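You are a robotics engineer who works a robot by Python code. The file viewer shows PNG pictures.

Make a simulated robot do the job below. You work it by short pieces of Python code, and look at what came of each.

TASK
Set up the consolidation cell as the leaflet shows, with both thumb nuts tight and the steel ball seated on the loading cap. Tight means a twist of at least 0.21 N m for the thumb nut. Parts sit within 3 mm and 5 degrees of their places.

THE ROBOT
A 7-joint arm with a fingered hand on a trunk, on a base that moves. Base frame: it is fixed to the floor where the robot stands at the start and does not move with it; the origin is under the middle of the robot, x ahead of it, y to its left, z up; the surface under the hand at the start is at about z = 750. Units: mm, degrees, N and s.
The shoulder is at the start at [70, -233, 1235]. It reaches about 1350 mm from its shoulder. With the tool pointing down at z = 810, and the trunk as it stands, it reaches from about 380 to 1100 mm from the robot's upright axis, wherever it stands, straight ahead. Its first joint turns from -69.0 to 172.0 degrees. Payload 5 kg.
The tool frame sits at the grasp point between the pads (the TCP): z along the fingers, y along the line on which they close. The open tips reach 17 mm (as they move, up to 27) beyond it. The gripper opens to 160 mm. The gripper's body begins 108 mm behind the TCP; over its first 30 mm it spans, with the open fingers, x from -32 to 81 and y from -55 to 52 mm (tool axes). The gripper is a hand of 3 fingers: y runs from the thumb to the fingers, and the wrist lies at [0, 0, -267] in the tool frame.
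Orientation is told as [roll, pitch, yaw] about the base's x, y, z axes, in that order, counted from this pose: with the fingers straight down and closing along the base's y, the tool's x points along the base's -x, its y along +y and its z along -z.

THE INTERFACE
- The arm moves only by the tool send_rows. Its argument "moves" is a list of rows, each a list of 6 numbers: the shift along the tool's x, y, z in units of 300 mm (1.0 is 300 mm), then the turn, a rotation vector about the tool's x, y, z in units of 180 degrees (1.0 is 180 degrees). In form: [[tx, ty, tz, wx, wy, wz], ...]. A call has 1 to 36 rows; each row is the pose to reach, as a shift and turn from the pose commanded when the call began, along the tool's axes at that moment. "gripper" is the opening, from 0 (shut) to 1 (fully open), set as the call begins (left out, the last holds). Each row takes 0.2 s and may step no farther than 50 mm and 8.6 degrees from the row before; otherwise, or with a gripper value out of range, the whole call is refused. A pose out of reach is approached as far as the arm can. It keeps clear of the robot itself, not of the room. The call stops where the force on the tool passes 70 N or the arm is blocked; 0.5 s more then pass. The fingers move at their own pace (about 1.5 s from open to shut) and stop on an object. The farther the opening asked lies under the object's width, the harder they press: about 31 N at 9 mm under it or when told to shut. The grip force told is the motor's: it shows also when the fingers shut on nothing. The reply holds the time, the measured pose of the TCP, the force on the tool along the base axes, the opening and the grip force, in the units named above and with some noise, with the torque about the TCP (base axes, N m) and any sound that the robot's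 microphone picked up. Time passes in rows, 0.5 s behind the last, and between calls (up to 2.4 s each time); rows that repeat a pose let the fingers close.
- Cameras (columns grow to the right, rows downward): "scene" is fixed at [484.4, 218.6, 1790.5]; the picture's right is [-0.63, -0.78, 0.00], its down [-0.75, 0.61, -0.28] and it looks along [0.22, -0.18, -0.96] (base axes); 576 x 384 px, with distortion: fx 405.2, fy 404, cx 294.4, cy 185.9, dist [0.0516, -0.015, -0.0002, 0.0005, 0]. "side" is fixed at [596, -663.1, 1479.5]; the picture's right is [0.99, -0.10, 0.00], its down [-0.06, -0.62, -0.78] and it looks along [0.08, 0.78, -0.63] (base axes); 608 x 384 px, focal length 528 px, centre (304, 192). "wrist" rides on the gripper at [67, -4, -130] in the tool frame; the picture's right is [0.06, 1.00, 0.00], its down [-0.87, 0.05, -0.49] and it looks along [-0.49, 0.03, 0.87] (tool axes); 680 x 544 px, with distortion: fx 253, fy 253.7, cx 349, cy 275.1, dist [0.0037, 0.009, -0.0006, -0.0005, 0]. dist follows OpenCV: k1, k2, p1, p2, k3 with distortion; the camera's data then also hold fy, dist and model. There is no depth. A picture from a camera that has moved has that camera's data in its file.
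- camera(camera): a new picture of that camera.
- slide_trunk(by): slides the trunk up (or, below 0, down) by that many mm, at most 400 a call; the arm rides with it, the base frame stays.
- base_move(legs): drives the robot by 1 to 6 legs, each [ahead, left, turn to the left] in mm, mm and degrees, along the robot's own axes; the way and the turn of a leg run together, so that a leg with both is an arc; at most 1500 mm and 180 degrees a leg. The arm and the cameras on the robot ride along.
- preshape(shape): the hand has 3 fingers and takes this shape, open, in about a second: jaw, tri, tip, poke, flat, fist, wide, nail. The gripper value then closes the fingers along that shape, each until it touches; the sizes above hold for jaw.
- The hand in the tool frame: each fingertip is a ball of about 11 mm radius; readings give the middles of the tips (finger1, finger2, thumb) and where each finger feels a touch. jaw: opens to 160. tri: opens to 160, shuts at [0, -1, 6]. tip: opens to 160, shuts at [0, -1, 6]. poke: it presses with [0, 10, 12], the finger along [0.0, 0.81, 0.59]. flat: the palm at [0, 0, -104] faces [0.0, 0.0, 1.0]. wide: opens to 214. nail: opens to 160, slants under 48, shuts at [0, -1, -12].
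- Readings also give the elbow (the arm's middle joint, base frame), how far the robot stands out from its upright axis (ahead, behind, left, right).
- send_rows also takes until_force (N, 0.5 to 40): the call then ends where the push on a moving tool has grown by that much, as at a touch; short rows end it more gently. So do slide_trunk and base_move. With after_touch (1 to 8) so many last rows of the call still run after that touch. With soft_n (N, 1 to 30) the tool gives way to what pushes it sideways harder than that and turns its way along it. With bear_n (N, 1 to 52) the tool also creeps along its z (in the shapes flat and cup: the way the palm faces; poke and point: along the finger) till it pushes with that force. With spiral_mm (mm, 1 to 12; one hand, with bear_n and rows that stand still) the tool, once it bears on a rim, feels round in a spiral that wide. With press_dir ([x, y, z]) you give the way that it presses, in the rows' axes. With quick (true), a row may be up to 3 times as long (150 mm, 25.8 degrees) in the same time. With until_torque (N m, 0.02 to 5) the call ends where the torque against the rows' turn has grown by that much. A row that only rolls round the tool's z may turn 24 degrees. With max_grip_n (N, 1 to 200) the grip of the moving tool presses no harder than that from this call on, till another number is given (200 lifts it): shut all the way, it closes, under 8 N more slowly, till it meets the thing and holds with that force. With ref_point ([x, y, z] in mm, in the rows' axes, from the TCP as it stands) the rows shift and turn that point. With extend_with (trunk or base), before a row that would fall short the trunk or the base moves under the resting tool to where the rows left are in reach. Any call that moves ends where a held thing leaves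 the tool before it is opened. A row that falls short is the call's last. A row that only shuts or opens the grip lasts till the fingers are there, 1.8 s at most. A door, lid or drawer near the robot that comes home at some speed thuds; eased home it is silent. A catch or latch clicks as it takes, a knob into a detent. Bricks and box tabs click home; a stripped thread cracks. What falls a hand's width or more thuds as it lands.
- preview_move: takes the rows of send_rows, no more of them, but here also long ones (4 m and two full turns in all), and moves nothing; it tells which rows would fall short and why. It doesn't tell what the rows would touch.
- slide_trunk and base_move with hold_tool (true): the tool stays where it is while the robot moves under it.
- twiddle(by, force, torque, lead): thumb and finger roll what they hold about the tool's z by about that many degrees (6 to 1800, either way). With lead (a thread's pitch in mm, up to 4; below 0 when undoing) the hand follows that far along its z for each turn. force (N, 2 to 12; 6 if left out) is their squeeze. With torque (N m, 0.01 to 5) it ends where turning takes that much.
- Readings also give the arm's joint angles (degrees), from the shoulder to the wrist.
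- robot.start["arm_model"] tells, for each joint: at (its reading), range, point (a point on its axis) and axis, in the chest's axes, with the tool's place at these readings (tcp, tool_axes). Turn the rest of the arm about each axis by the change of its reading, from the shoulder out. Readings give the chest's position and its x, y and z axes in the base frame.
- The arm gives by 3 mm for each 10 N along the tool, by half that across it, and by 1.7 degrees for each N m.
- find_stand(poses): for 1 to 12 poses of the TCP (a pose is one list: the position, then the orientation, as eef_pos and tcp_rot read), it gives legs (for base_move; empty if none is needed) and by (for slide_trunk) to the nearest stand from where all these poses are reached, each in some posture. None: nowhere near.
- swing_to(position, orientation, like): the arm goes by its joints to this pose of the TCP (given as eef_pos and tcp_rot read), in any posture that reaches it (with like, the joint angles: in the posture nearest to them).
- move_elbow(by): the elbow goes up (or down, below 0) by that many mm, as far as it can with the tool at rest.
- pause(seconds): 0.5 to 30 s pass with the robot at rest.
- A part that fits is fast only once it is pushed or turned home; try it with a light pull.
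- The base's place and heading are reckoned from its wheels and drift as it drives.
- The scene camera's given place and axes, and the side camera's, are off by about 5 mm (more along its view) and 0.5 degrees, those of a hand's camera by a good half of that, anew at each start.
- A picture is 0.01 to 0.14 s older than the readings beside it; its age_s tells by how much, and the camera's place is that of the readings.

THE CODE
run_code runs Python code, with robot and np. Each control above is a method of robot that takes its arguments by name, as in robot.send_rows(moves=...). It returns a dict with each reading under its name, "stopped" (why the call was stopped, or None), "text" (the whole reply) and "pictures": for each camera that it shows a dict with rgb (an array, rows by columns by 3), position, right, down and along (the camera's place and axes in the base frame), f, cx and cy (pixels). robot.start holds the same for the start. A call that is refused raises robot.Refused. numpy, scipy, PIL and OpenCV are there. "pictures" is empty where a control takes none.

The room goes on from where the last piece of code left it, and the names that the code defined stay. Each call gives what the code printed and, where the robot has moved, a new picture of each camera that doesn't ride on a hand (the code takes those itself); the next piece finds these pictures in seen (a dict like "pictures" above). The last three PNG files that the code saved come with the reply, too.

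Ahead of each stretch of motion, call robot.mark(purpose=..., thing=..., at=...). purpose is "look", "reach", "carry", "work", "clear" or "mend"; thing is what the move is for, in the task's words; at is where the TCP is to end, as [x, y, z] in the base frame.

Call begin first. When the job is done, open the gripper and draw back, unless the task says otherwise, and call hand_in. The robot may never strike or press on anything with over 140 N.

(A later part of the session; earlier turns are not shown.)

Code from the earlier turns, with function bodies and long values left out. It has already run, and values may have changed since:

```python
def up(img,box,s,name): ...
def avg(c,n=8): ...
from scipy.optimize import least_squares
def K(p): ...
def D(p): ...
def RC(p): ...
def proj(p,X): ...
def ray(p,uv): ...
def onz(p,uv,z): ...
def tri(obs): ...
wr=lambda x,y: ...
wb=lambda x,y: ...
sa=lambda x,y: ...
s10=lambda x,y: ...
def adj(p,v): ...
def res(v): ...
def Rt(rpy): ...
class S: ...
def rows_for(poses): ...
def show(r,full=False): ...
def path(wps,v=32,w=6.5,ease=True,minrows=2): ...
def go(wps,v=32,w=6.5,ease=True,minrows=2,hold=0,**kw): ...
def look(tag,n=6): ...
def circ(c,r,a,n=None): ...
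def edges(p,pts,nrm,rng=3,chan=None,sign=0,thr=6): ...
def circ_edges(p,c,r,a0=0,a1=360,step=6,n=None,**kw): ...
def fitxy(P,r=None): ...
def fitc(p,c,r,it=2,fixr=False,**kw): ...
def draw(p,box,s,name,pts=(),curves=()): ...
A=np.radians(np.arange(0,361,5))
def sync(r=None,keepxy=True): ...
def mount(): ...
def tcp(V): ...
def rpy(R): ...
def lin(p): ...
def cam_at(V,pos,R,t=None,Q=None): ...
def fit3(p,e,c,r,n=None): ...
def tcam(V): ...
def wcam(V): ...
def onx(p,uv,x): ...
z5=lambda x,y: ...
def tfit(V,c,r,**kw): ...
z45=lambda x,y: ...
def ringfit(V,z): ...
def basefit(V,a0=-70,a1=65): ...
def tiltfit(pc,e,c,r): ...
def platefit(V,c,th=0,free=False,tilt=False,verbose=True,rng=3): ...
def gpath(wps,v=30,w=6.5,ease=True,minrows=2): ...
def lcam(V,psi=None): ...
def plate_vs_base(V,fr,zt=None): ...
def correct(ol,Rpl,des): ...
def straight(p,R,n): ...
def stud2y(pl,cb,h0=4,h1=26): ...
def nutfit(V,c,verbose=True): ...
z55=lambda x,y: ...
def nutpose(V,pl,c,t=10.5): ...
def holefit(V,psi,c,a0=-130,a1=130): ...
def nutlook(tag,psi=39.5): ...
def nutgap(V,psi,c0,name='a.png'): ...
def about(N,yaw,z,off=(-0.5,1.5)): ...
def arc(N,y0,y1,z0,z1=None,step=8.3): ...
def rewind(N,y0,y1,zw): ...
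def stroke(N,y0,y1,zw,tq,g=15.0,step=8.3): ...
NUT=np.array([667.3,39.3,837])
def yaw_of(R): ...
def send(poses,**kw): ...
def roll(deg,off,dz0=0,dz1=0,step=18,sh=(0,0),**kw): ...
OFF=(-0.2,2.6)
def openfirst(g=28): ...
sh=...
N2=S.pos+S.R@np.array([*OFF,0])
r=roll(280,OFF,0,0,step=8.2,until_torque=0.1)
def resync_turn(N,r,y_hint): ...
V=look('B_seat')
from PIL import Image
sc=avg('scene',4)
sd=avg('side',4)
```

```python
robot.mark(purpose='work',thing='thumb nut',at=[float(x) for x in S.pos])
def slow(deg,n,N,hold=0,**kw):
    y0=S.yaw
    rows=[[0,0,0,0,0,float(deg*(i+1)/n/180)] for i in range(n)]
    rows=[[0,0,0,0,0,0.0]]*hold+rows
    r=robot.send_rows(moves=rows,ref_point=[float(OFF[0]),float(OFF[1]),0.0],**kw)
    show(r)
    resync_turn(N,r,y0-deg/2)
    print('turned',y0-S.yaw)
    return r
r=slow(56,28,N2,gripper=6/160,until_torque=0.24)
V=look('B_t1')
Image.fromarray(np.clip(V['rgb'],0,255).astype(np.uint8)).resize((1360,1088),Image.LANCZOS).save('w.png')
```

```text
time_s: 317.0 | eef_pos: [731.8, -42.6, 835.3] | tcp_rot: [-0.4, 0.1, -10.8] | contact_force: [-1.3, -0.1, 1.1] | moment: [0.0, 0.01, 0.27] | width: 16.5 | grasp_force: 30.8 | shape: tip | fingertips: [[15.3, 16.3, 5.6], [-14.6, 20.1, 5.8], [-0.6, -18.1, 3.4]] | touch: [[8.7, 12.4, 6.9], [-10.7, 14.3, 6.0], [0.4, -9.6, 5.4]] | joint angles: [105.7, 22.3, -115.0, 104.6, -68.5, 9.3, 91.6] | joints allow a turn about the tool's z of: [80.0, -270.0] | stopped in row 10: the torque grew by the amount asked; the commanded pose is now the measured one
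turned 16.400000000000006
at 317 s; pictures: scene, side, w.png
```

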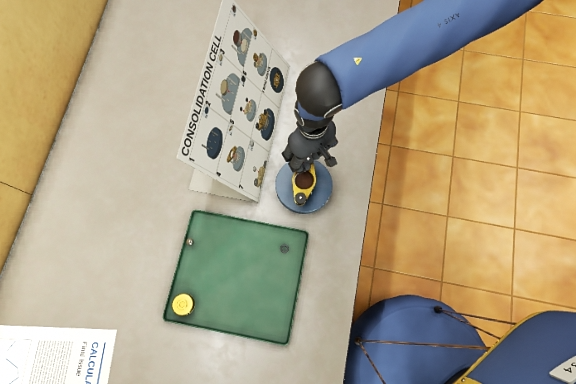

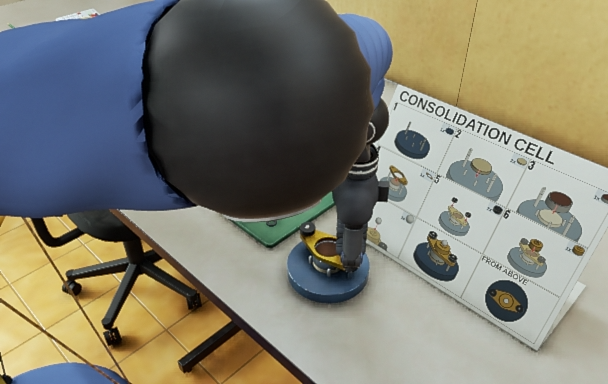

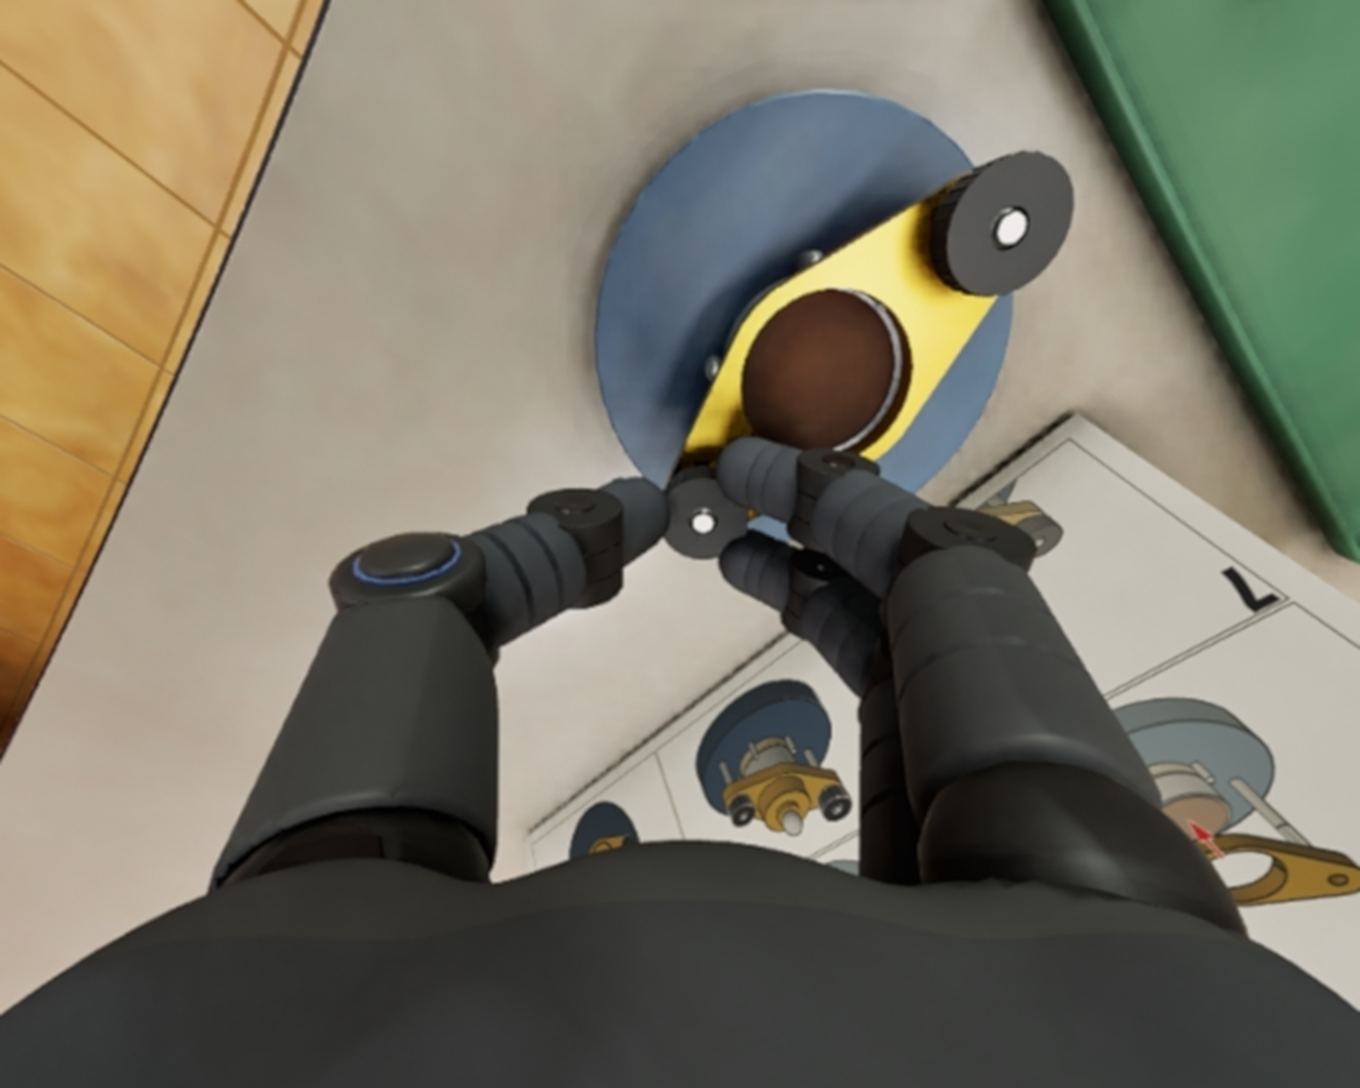

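```python
r=slow(5,5,N2,until_torque=0.06)
V=look('B_t2')
```

```text
time_s: 318.1 | eef_pos: [731.6, -42.6, 835.3] | tcp_rot: [-0.2, 0.0, -12.3] | contact_force: [-0.6, 1.3, 1.2] | moment: [0.01, 0.02, 0.32] | width: 16.5 | grasp_force: 30.8 | shape: tip | fingertips: [[15.3, 16.3, 5.6], [-14.6, 20.1, 5.8], [-0.6, -18.1, 3.4]] | touch: [[9.2, 12.3, 6.2], [-11.0, 14.5, 5.9], [-0.5, -9.8, 5.1]] | joint angles: [105.5, 22.4, -114.7, 104.7, -68.8, 8.9, 93.1] | joints allow a turn about the tool's z of: [80.0, -270.0] | stopped in row 4: the torque grew by the amount asked; the commanded pose is now the measured one
turned 1.5
at 318 s; pictures: scene, side
```

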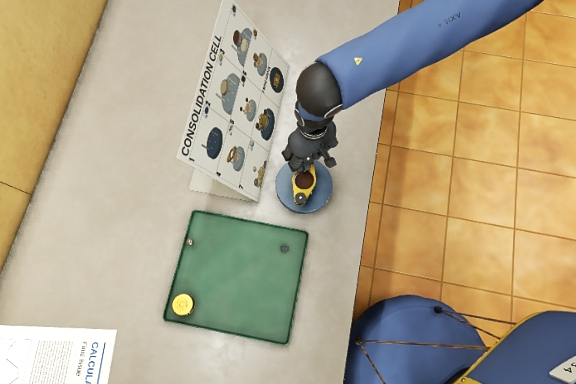

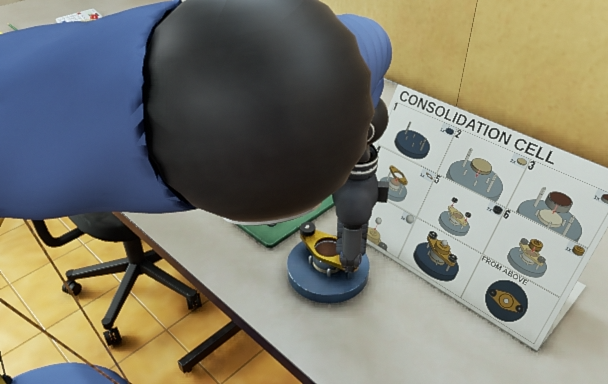

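```python
print(S.pos,S.yaw,V['eef'],V['rot'])
cs,g=nutgap(V,S.yaw,(0,2.6),'a.png')
pl,Rl,L=lcam(V,S.yaw)
print(Rl.round(3)); print(L.round(3))
# A's stud in this level frame
pA=L.T@(np.array([NUT[0],NUT[1],834.])-S.pos); print(pA, proj(pl,pA[None]))
plg=dict(pl); plg['rgb']=V['rgb'].astype(float)
zs=V['eef'][2]-834
cA,rA,sdA,eA=fitc(plg,[pA[0],pA[1],zs],3.1,it=3,rng=4,step=12,thr=8,chan=[1,1,1],sign=-1)
print(cA,rA,sdA, np.linalg.norm(cA[:2]-cs[:2]))
Vd=dict(pl); Vd['rgb']=(255*(V['rgb']/255.)**0.7).astype(np.uint8)
u=proj(pl,np.array([cA]))[0]
draw(Vd,(int(u[0]-60),int(u[1]-60),int(u[0]+60),int(u[1]+60)),8,'b.png',[eA],[circ([cA[0],cA[1],zs+1.5],13.85,A)])
print('A world',S.pos+L@cA,'B world',S.pos+L@cs)
```

```text
[732.99460273 -42.05822032 836.75      ] -12.300000000000011 [731.6 -42.6 835.3] [ -0.2   0.  -12.3]
stud [-0.48  3.05  1.3 ] 3.03 nut top below stud top by 2.09 dy 0.11 0.34 32
[[ 1.     0.    -0.   ]
 [-0.     1.    -0.003]
 [ 0.     0.003  1.   ]]
[[-0.977  0.213  0.   ]
 [ 0.213  0.977  0.   ]
 [ 0.     0.    -1.   ]]
[81.51839397 65.49574251  2.75      ] [[499.34342582 106.71508266]]
[80.55077085 66.69138068  1.3       ] 3.0618300549396618 0.05383571052857112 103.03532121950266
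A world [668.50011914  40.26205985 835.45      ] B world [734.11085415 -39.18294547 835.45      ]
at 318 s; pictures: a.png, b.png
```

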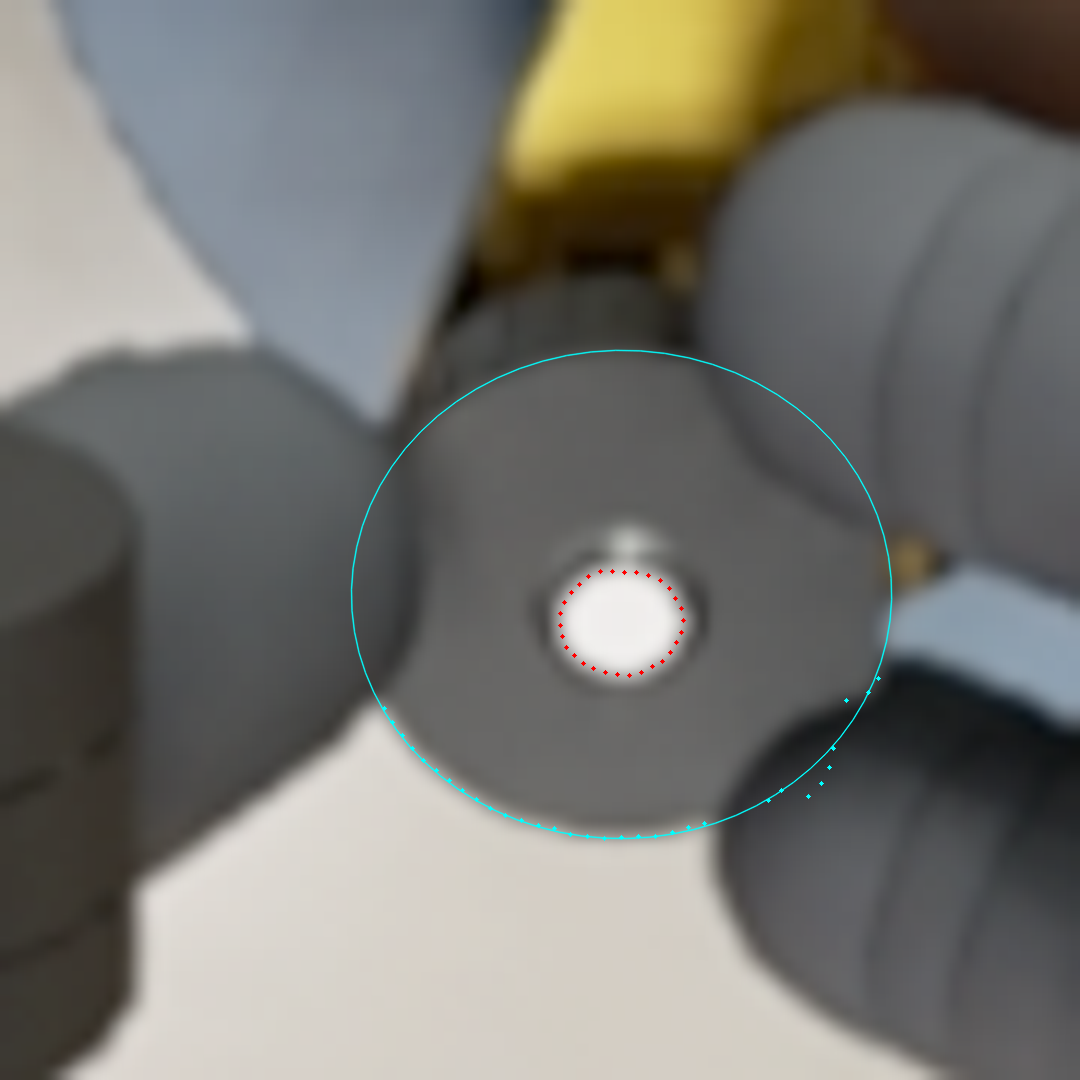

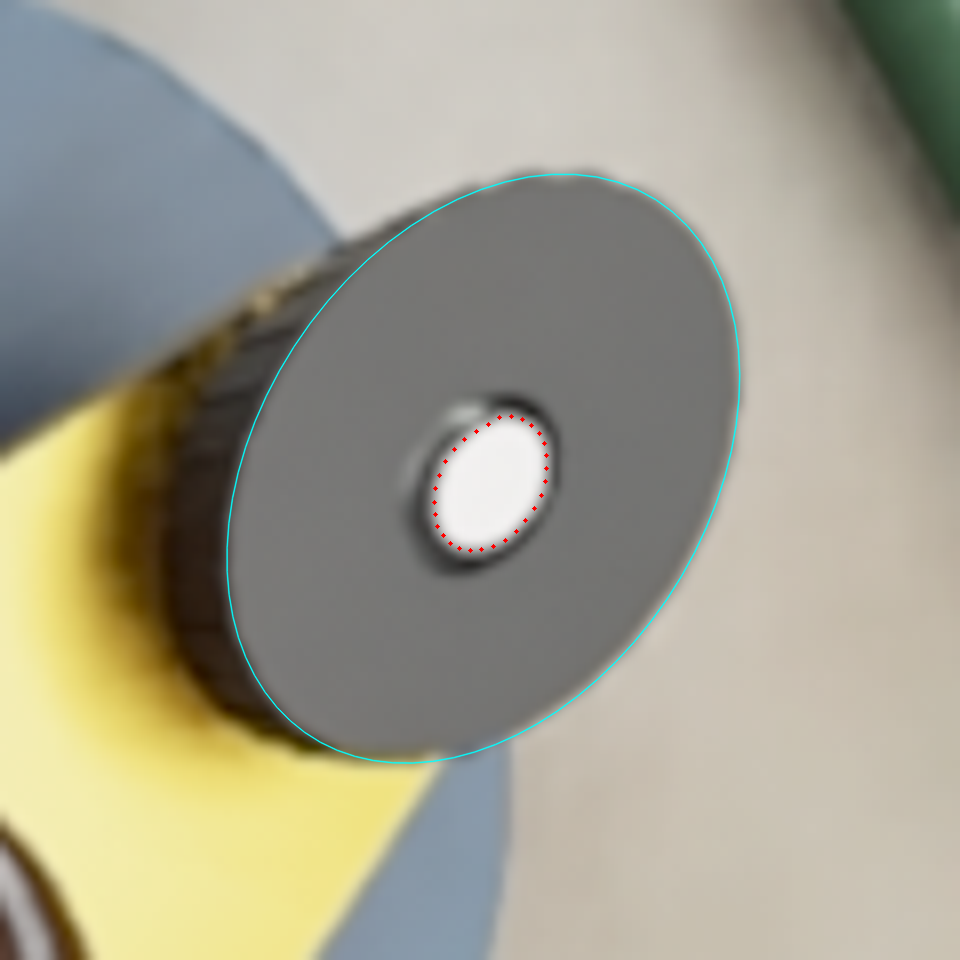

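```python
robot.mark(purpose='reach',thing='thumb nut',at=[668.0,40.0,837.0])
NA=np.array([668.2,40.5,837.0])
p0=S.pos.copy(); y0=S.yaw
pe,_=about(NA,130,858,OFF)
ps=[(p0+[0,0,0.5],S.R),(p0+[0,0,3],S.R)]
S_pos=S.pos.copy(); S.pos=p0+[0,0,3]
ps+=path([[p0[0],p0[1],858,y0+12],[(p0[0]+pe[0])/2,(p0[1]+pe[1])/2,868,60],[pe[0],pe[1],862,122],[pe[0],pe[1],858,130]],v=14,w=7.8)
S.pos=S_pos
print(len(ps))
r=send(ps,gripper=36/160)
V=look('A_above')
cs,g=nutgap(V,S.yaw,(0,2.6),'a.png')
Image.fromarray(np.clip(V['rgb'],0,255).astype(np.uint8)).resize((1360,1088),Image.LANCZOS).save('w.png')
```

```text
24
time_s: 324.1 | eef_pos: [668.8, 41.7, 857.6] | tcp_rot: [0.2, 0.3, 129.7] | contact_force: [0.9, 0.5, 0.1] | moment: [-0.02, -0.01, 0.0] | width: 36.4 | grasp_force: 0.1 | shape: tip | fingertips: [[14.8, 27.4, 5.8], [-14.4, 29.1, 5.7], [-0.1, -29.5, 5.1]] | joint angles: [115.8, 11.3, -123.9, 110.5, -55.6, 14.2, -33.7] | joints allow a turn about the tool's z of: [210.0, -140.0]
stud [ 0.21  2.44 23.6 ] 3.06 nut top below stud top by 1.41 dy -0.05 0.05 37
at 324 s; pictures: scene, side, a.png, w.png
```

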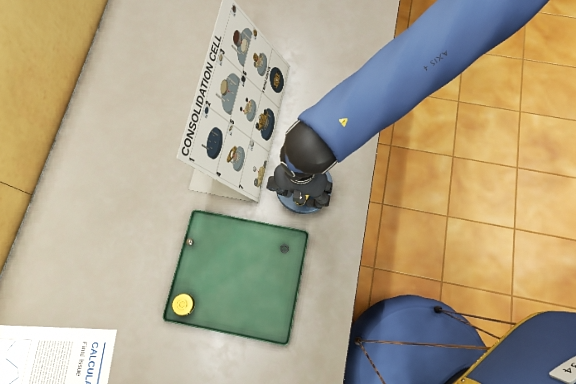

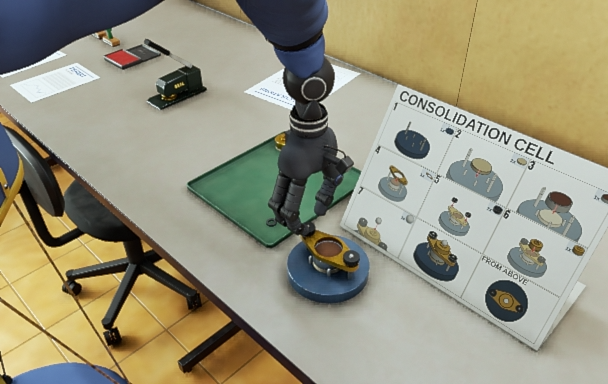

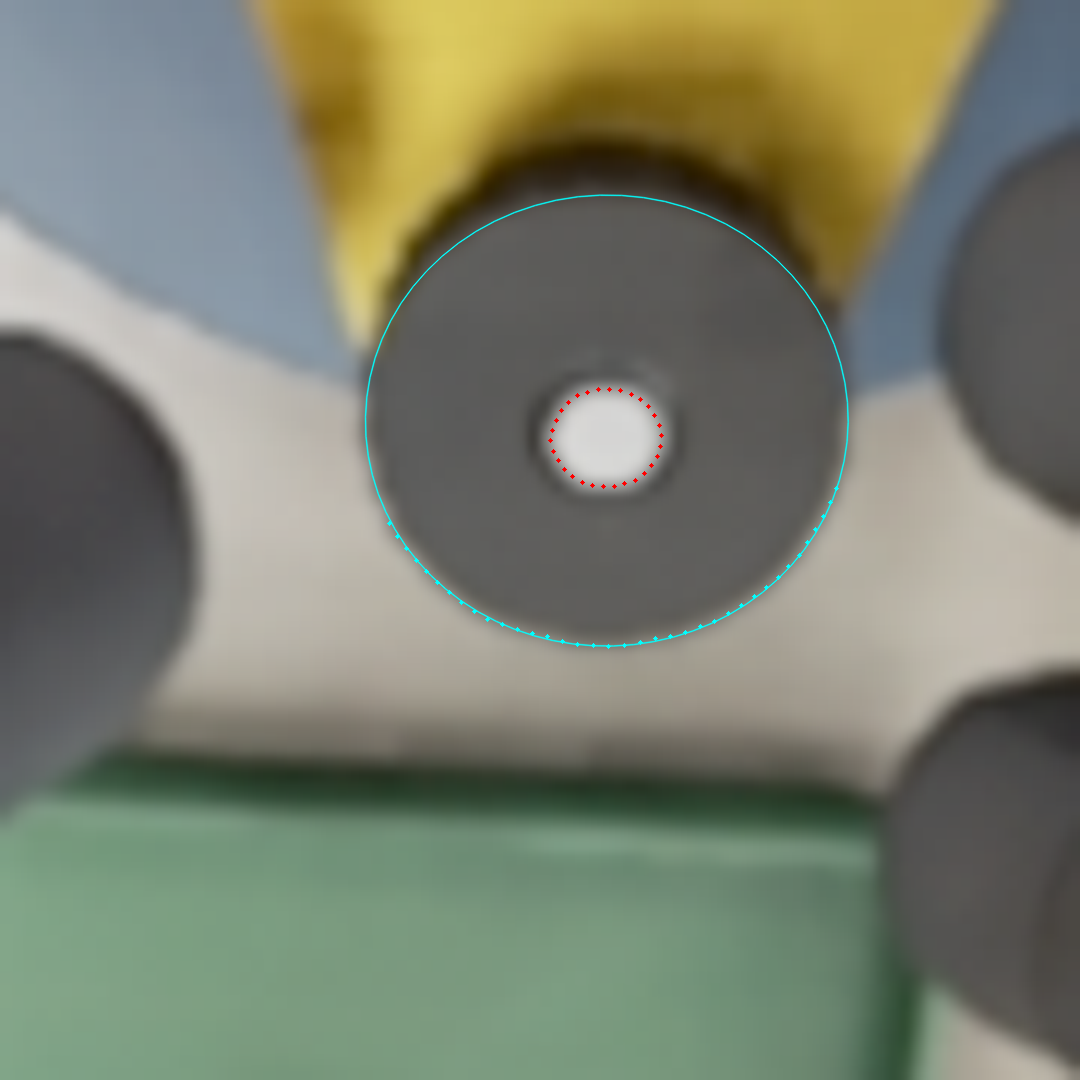

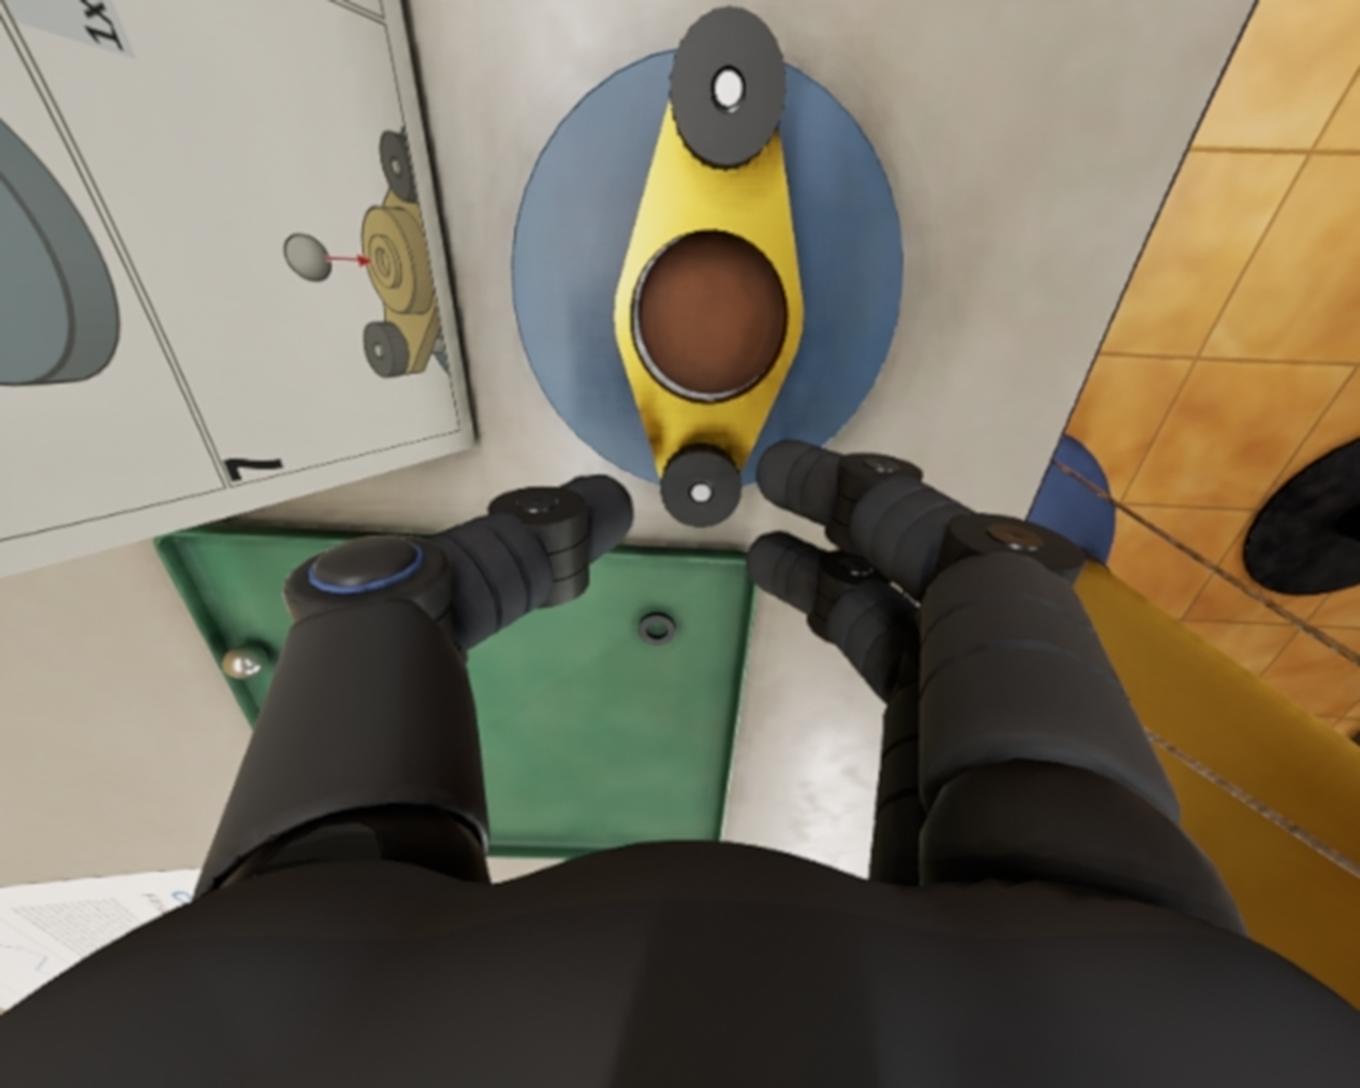

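```python
pl,Rl,L=lcam(V,S.yaw); plg=dict(pl); plg['rgb']=V['rgb'].astype(float)
zs=23.6
cB,rB,sdB,eB=fitc(plg,[cs[0]+104,cs[1]-1,zs],3.1,it=4,rng=5,step=12,thr=8,chan=[1,1,1],sign=-1)
print(cB,rB,sdB,np.linalg.norm(cB[:2]-cs[:2]))
pl,cb,cH,eb=holefit(V,S.yaw,[cs[0]+52,cs[1],zs+17],a0=-180,a1=180)
C=pl['position']; k=104/np.linalg.norm(cB[:2]-cs[:2]); 
A3=C+(cs-C)*k; B3=C+(cB-C)*k; print(A3,B3,(A3+B3)/2)
cb2=onz(pl,proj(pl,np.array([cb])),A3[2]+17)[0]; print('hole at plate top',cb2)
print('world',S.pos+L@A3,S.pos+L@B3,S.pos+L@cb2)
Vd=dict(pl); Vd['rgb']=(255*(V['rgb']/255.)**0.7).astype(np.uint8)
draw(Vd,(295,100,415,220),9,'b.png',[eb],[circ(cb2,25.5,A),circ(np.r_[((A3+B3)/2)[:2],A3[2]+27],25,A)])
```

```text
[104.31163391   2.85841082  23.6       ] 3.1177847882431426 0.05810040201398869 104.09858991732793
big hole [51.57  2.04 40.6 ] 25.62 [51.64  2.02 39.75] 0.07 120
[ 0.27724846  2.43128306 23.4476744 ] [104.27639288   2.85313419  23.4476744 ] [52.27682067  2.64220862 23.4476744 ]
hole at plate top [51.58129018  2.0364671  40.4476744 ]
world [668.63601407  40.24285563 834.5523256 ] [735.16221881 -39.69627173 834.5523256 ] [701.91606299   1.19546236 817.5523256 ]
at 324 s; pictures: b.png
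```

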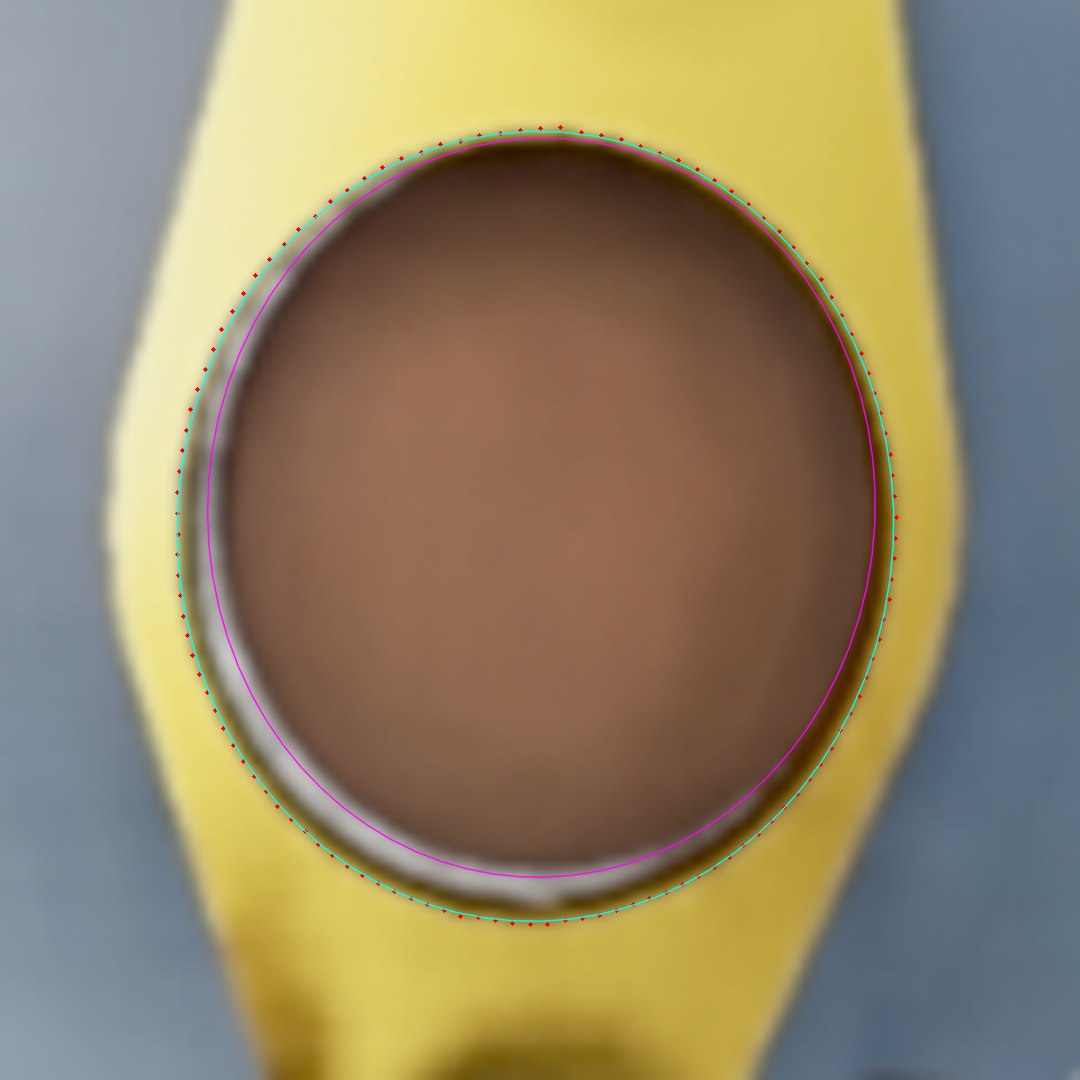

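```python
mid=(A3+B3)/2
zr=A3[2]+27
e_in=circ_edges(pl,np.r_[mid[0]+0.5,mid[1]+1,zr],24.8,a0=185,a1=310,step=3,rng=3,thr=3,chan=[0,0,1],sign=1)
print(len(e_in))
for z in (zr-1,zr,zr+1,zr+2):
    P=onz(pl,e_in,z)[:,:2]
    for rr in (None,25.0):
        f=(lambda w: np.linalg.norm(P-w[:2],axis=1)-(w[2] if rr is None else rr))
        s=least_squares(f,[mid[0],mid[1],25],loss='soft_l1',f_scale=.1)
        print(round(z-A3[2],1),rr,(s.x[:2]-mid[:2]).round(2),s.x[2].round(2),np.std(s.fun).round(3))
Vd=dict(pl); Vd['rgb']=(255*(V['rgb']/255.)**0.55).astype(np.uint8)
draw(Vd,(305,110,405,210),11,'b.png',[e_in],[])
```

```text
41
26.0 None [0.09 0.4 ] 24.71 0.064
26.0 25.0 [0.22 0.72] 25.0 0.085
27.0 None [0.01 0.43] 24.84 0.064
27.0 25.0 [0.09 0.61] 25.0 0.071
28.0 None [-0.06  0.46] 24.97 0.064
28.0 25.0 [-0.05  0.49] 25.0 0.065
29.0 None [-0.14  0.49] 25.1 0.065
29.0 25.0 [-0.19  0.38] 25.0 0.068
at 324 s; pictures: b.png
```

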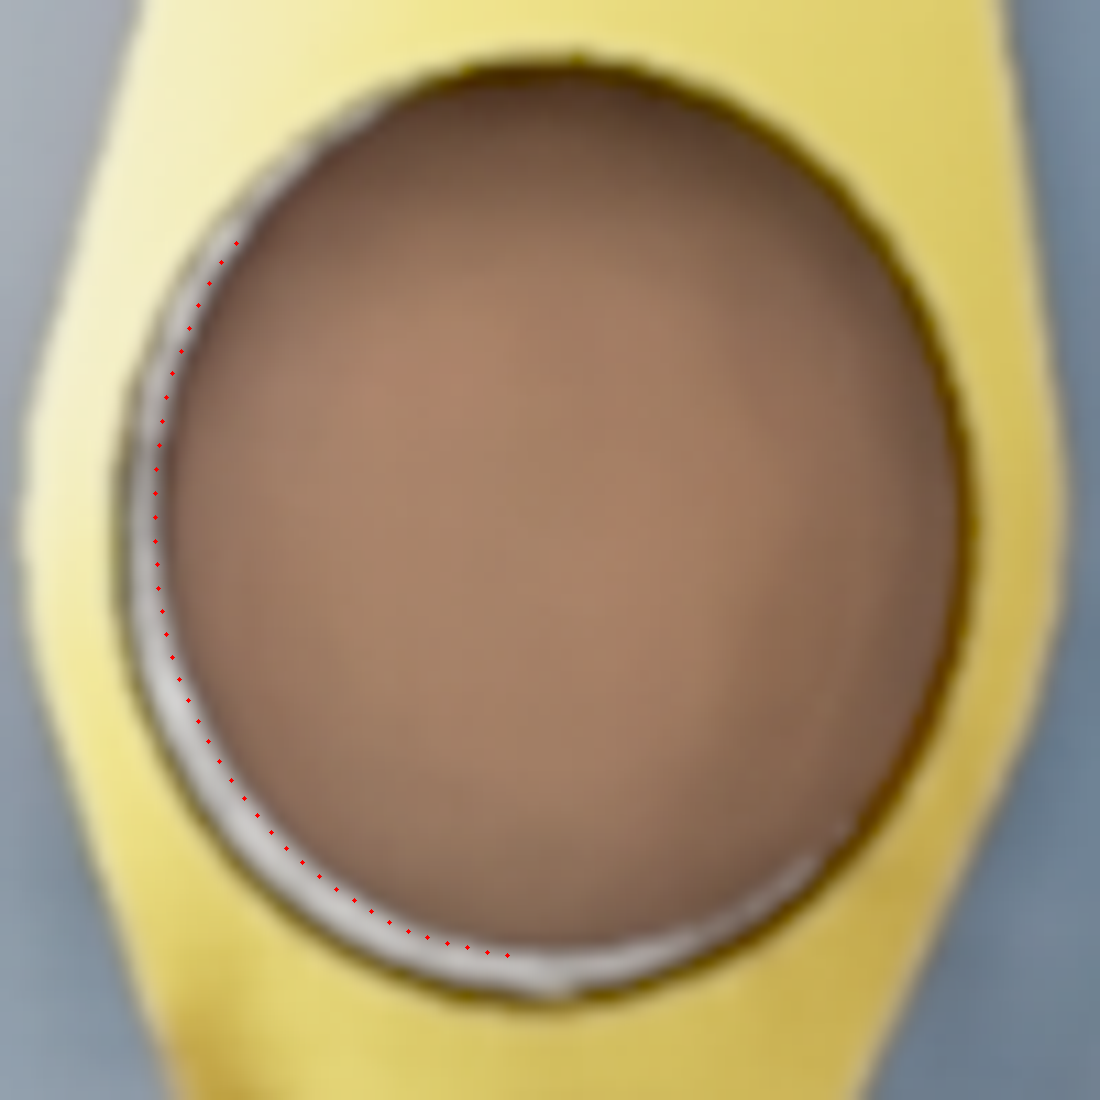

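```python
NA=S.pos+L@A3; NA[2]=837.2
NA[:2]=0.7*NA[:2]+0.3*np.array([668.2,40.5])
pe,R=about(NA,130,837.2,OFF)
robot.mark(purpose='reach',thing='thumb nut',at=[float(x) for x in pe])
r=go([[pe[0],pe[1],837.2,130]],v=8,minrows=4)
robot.mark(purpose='work',thing='thumb nut',at=[float(x) for x in pe])
r=send([(S.pos,S.R)],gripper=7/160)
V=look('A_grip')
cs,g=nutgap(V,S.yaw,(0,2.6),'a.png')
```

```text
time_s: 325.4 | eef_pos: [668.5, 40.4, 837.0] | tcp_rot: [0.2, 0.2, 129.6] | contact_force: [-0.1, -0.2, 0.5] | moment: [-0.02, 0.0, 0.0] | width: 36.4 | grasp_force: 0.0 | shape: tip | fingertips: [[14.8, 27.4, 5.8], [-14.4, 29.1, 5.7], [-0.1, -29.5, 5.1]] | joint angles: [114.4, 10.7, -125.1, 110.0, -54.5, 12.7, -33.7] | joints allow a turn about the tool's z of: [210.0, -140.0]
time_s: 326.5 | eef_pos: [670.6, 41.3, 835.6] | tcp_rot: [0.2, 0.2, 129.6] | contact_force: [1.7, 0.1, 0.4] | mean force: [0.21, -0.14, -0.1] | moment: [-0.06, 0.01, -0.05] | width: 19.1 | grasp_force: 31.0 | shape: tip | fingertips: [[15.2, 17.5, 4.9], [-15.5, 18.6, 5.6], [-0.1, -19.5, 3.8]] | touch: [[9.2, 13.1, 4.5], [-11.1, 13.2, 6.0], [-1.5, -10.0, 3.6]] | joint angles: [114.3, 10.7, -125.2, 109.9, -54.5, 12.7, -33.7] | joints allow a turn about the tool's z of: [210.0, -140.0]
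stud [-0.72  3.08  1.6 ] 3.08 nut top below stud top by 1.4 dy -0.01 0.91 32
at 327 s; pictures: scene, side, a.png
```

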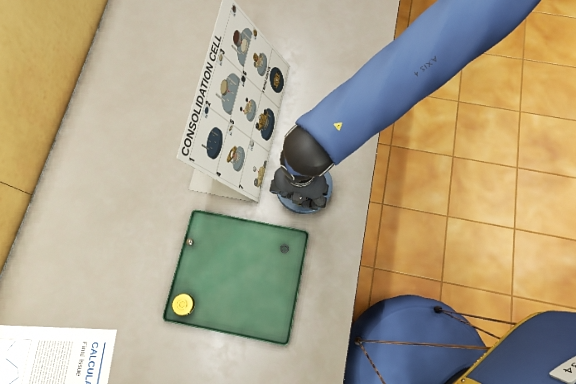

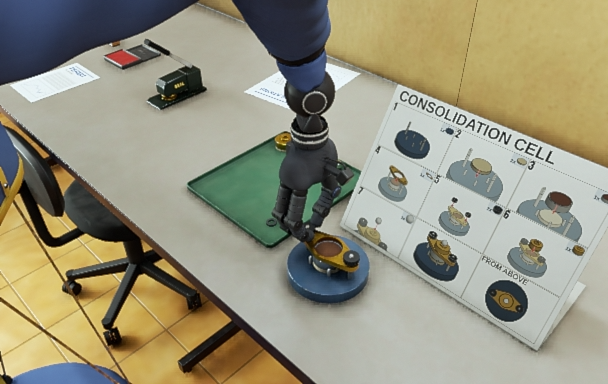

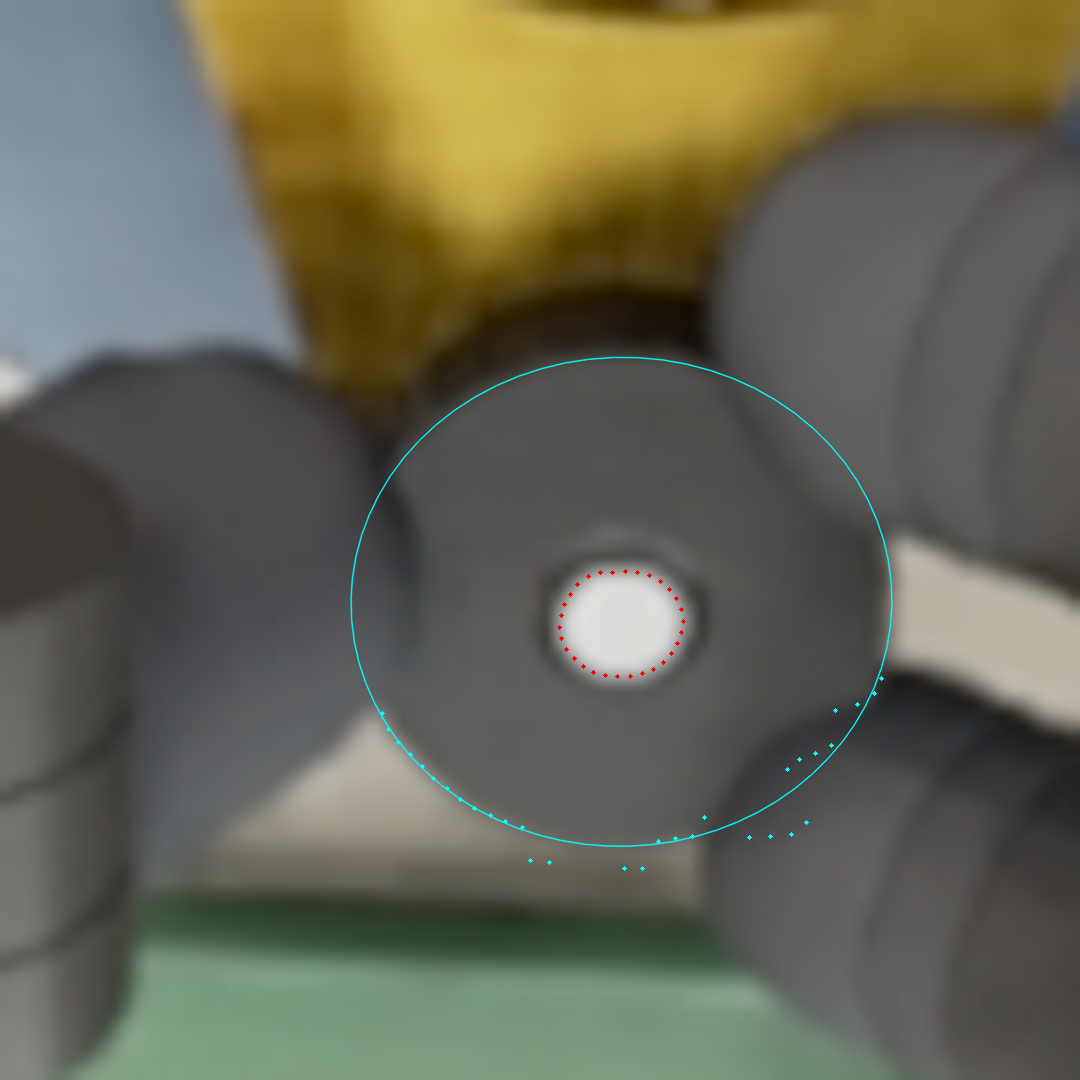

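```python
r=slow(144,36,NA,until_torque=0.17)
V=look('A_t1')
cs,g=nutgap(V,S.yaw,(0,2.6),'a.png')
```

```text
time_s: 330.0 | eef_pos: [671.1, 38.5, 835.7] | tcp_rot: [0.1, 0.1, 91.1] | contact_force: [1.0, -0.3, -0.6] | moment: [0.0, 0.05, 0.07] | width: 18.6 | grasp_force: 30.6 | shape: tip | fingertips: [[15.2, 17.5, 4.9], [-15.5, 18.6, 5.6], [-0.1, -19.5, 3.8]] | touch: [[8.9, 12.4, 4.9], [-11.0, 13.3, 6.5], [-1.3, -10.3, 3.9]] | joint angles: [111.3, 13.0, -120.8, 109.7, -59.6, 11.2, 3.0] | joints allow a turn about the tool's z of: [170.0, -180.0] | stopped in row 11: the torque grew by the amount asked; the commanded pose is now the measured one
turned 38.89999999999998
stud [-1.    2.99  1.7 ] 3.09 nut top below stud top by 1.27 dy 0.17 0.65 36
at 330 s; pictures: scene, side, a.png
```

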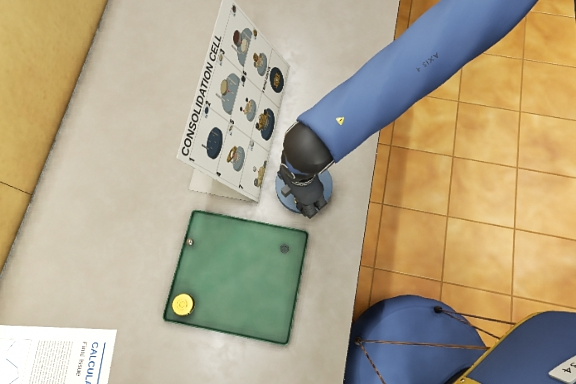

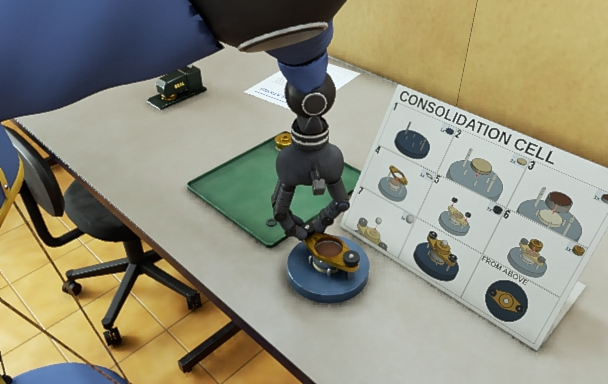

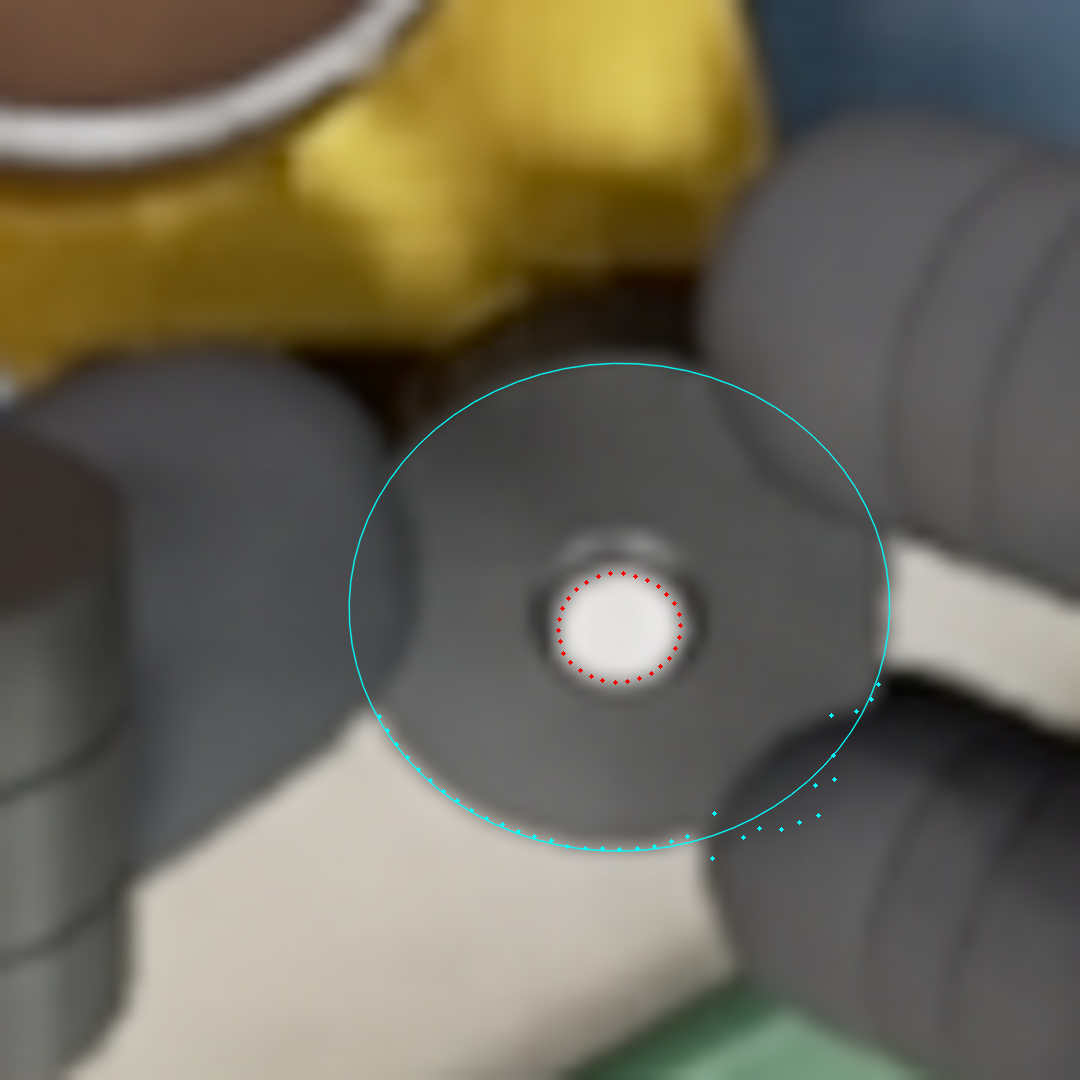

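```python
r=slow(70,35,NA,until_torque=0.24)
V=look('A_t2')
cs,g=nutgap(V,S.yaw,(0,2.6),'a.png')
Image.fromarray(np.clip(V['rgb'],0,255).astype(np.uint8)).resize((1360,1088),Image.LANCZOS).save('w.png')
```

```text
time_s: 336.4 | eef_pos: [668.8, 36.5, 835.1] | tcp_rot: [-0.1, 0.5, 51.7] | contact_force: [-0.8, 0.4, 1.2] | moment: [0.03, 0.07, 0.25] | width: 18.3 | grasp_force: 30.6 | shape: tip | fingertips: [[15.0, 15.3, 5.1], [-15.3, 20.2, 6.4], [-0.3, -18.1, 4.2]] | touch: [[9.5, 13.2, 5.1], [-11.3, 13.2, 6.3], [0.0, -9.7, 3.8]] | joint angles: [108.4, 14.5, -117.0, 109.5, -63.9, 9.6, 41.2] | joints allow a turn about the tool's z of: [130.0, -220.0] | stopped in row 21: the torque grew by the amount asked; the commanded pose is now the measured one
turned 39.400000000000034
stud [-1.01  3.19  1.1 ] 3.09 nut top below stud top by 1.65 dy 0.04 0.58 34
at 336 s; pictures: scene, side, a.png, w.png
```

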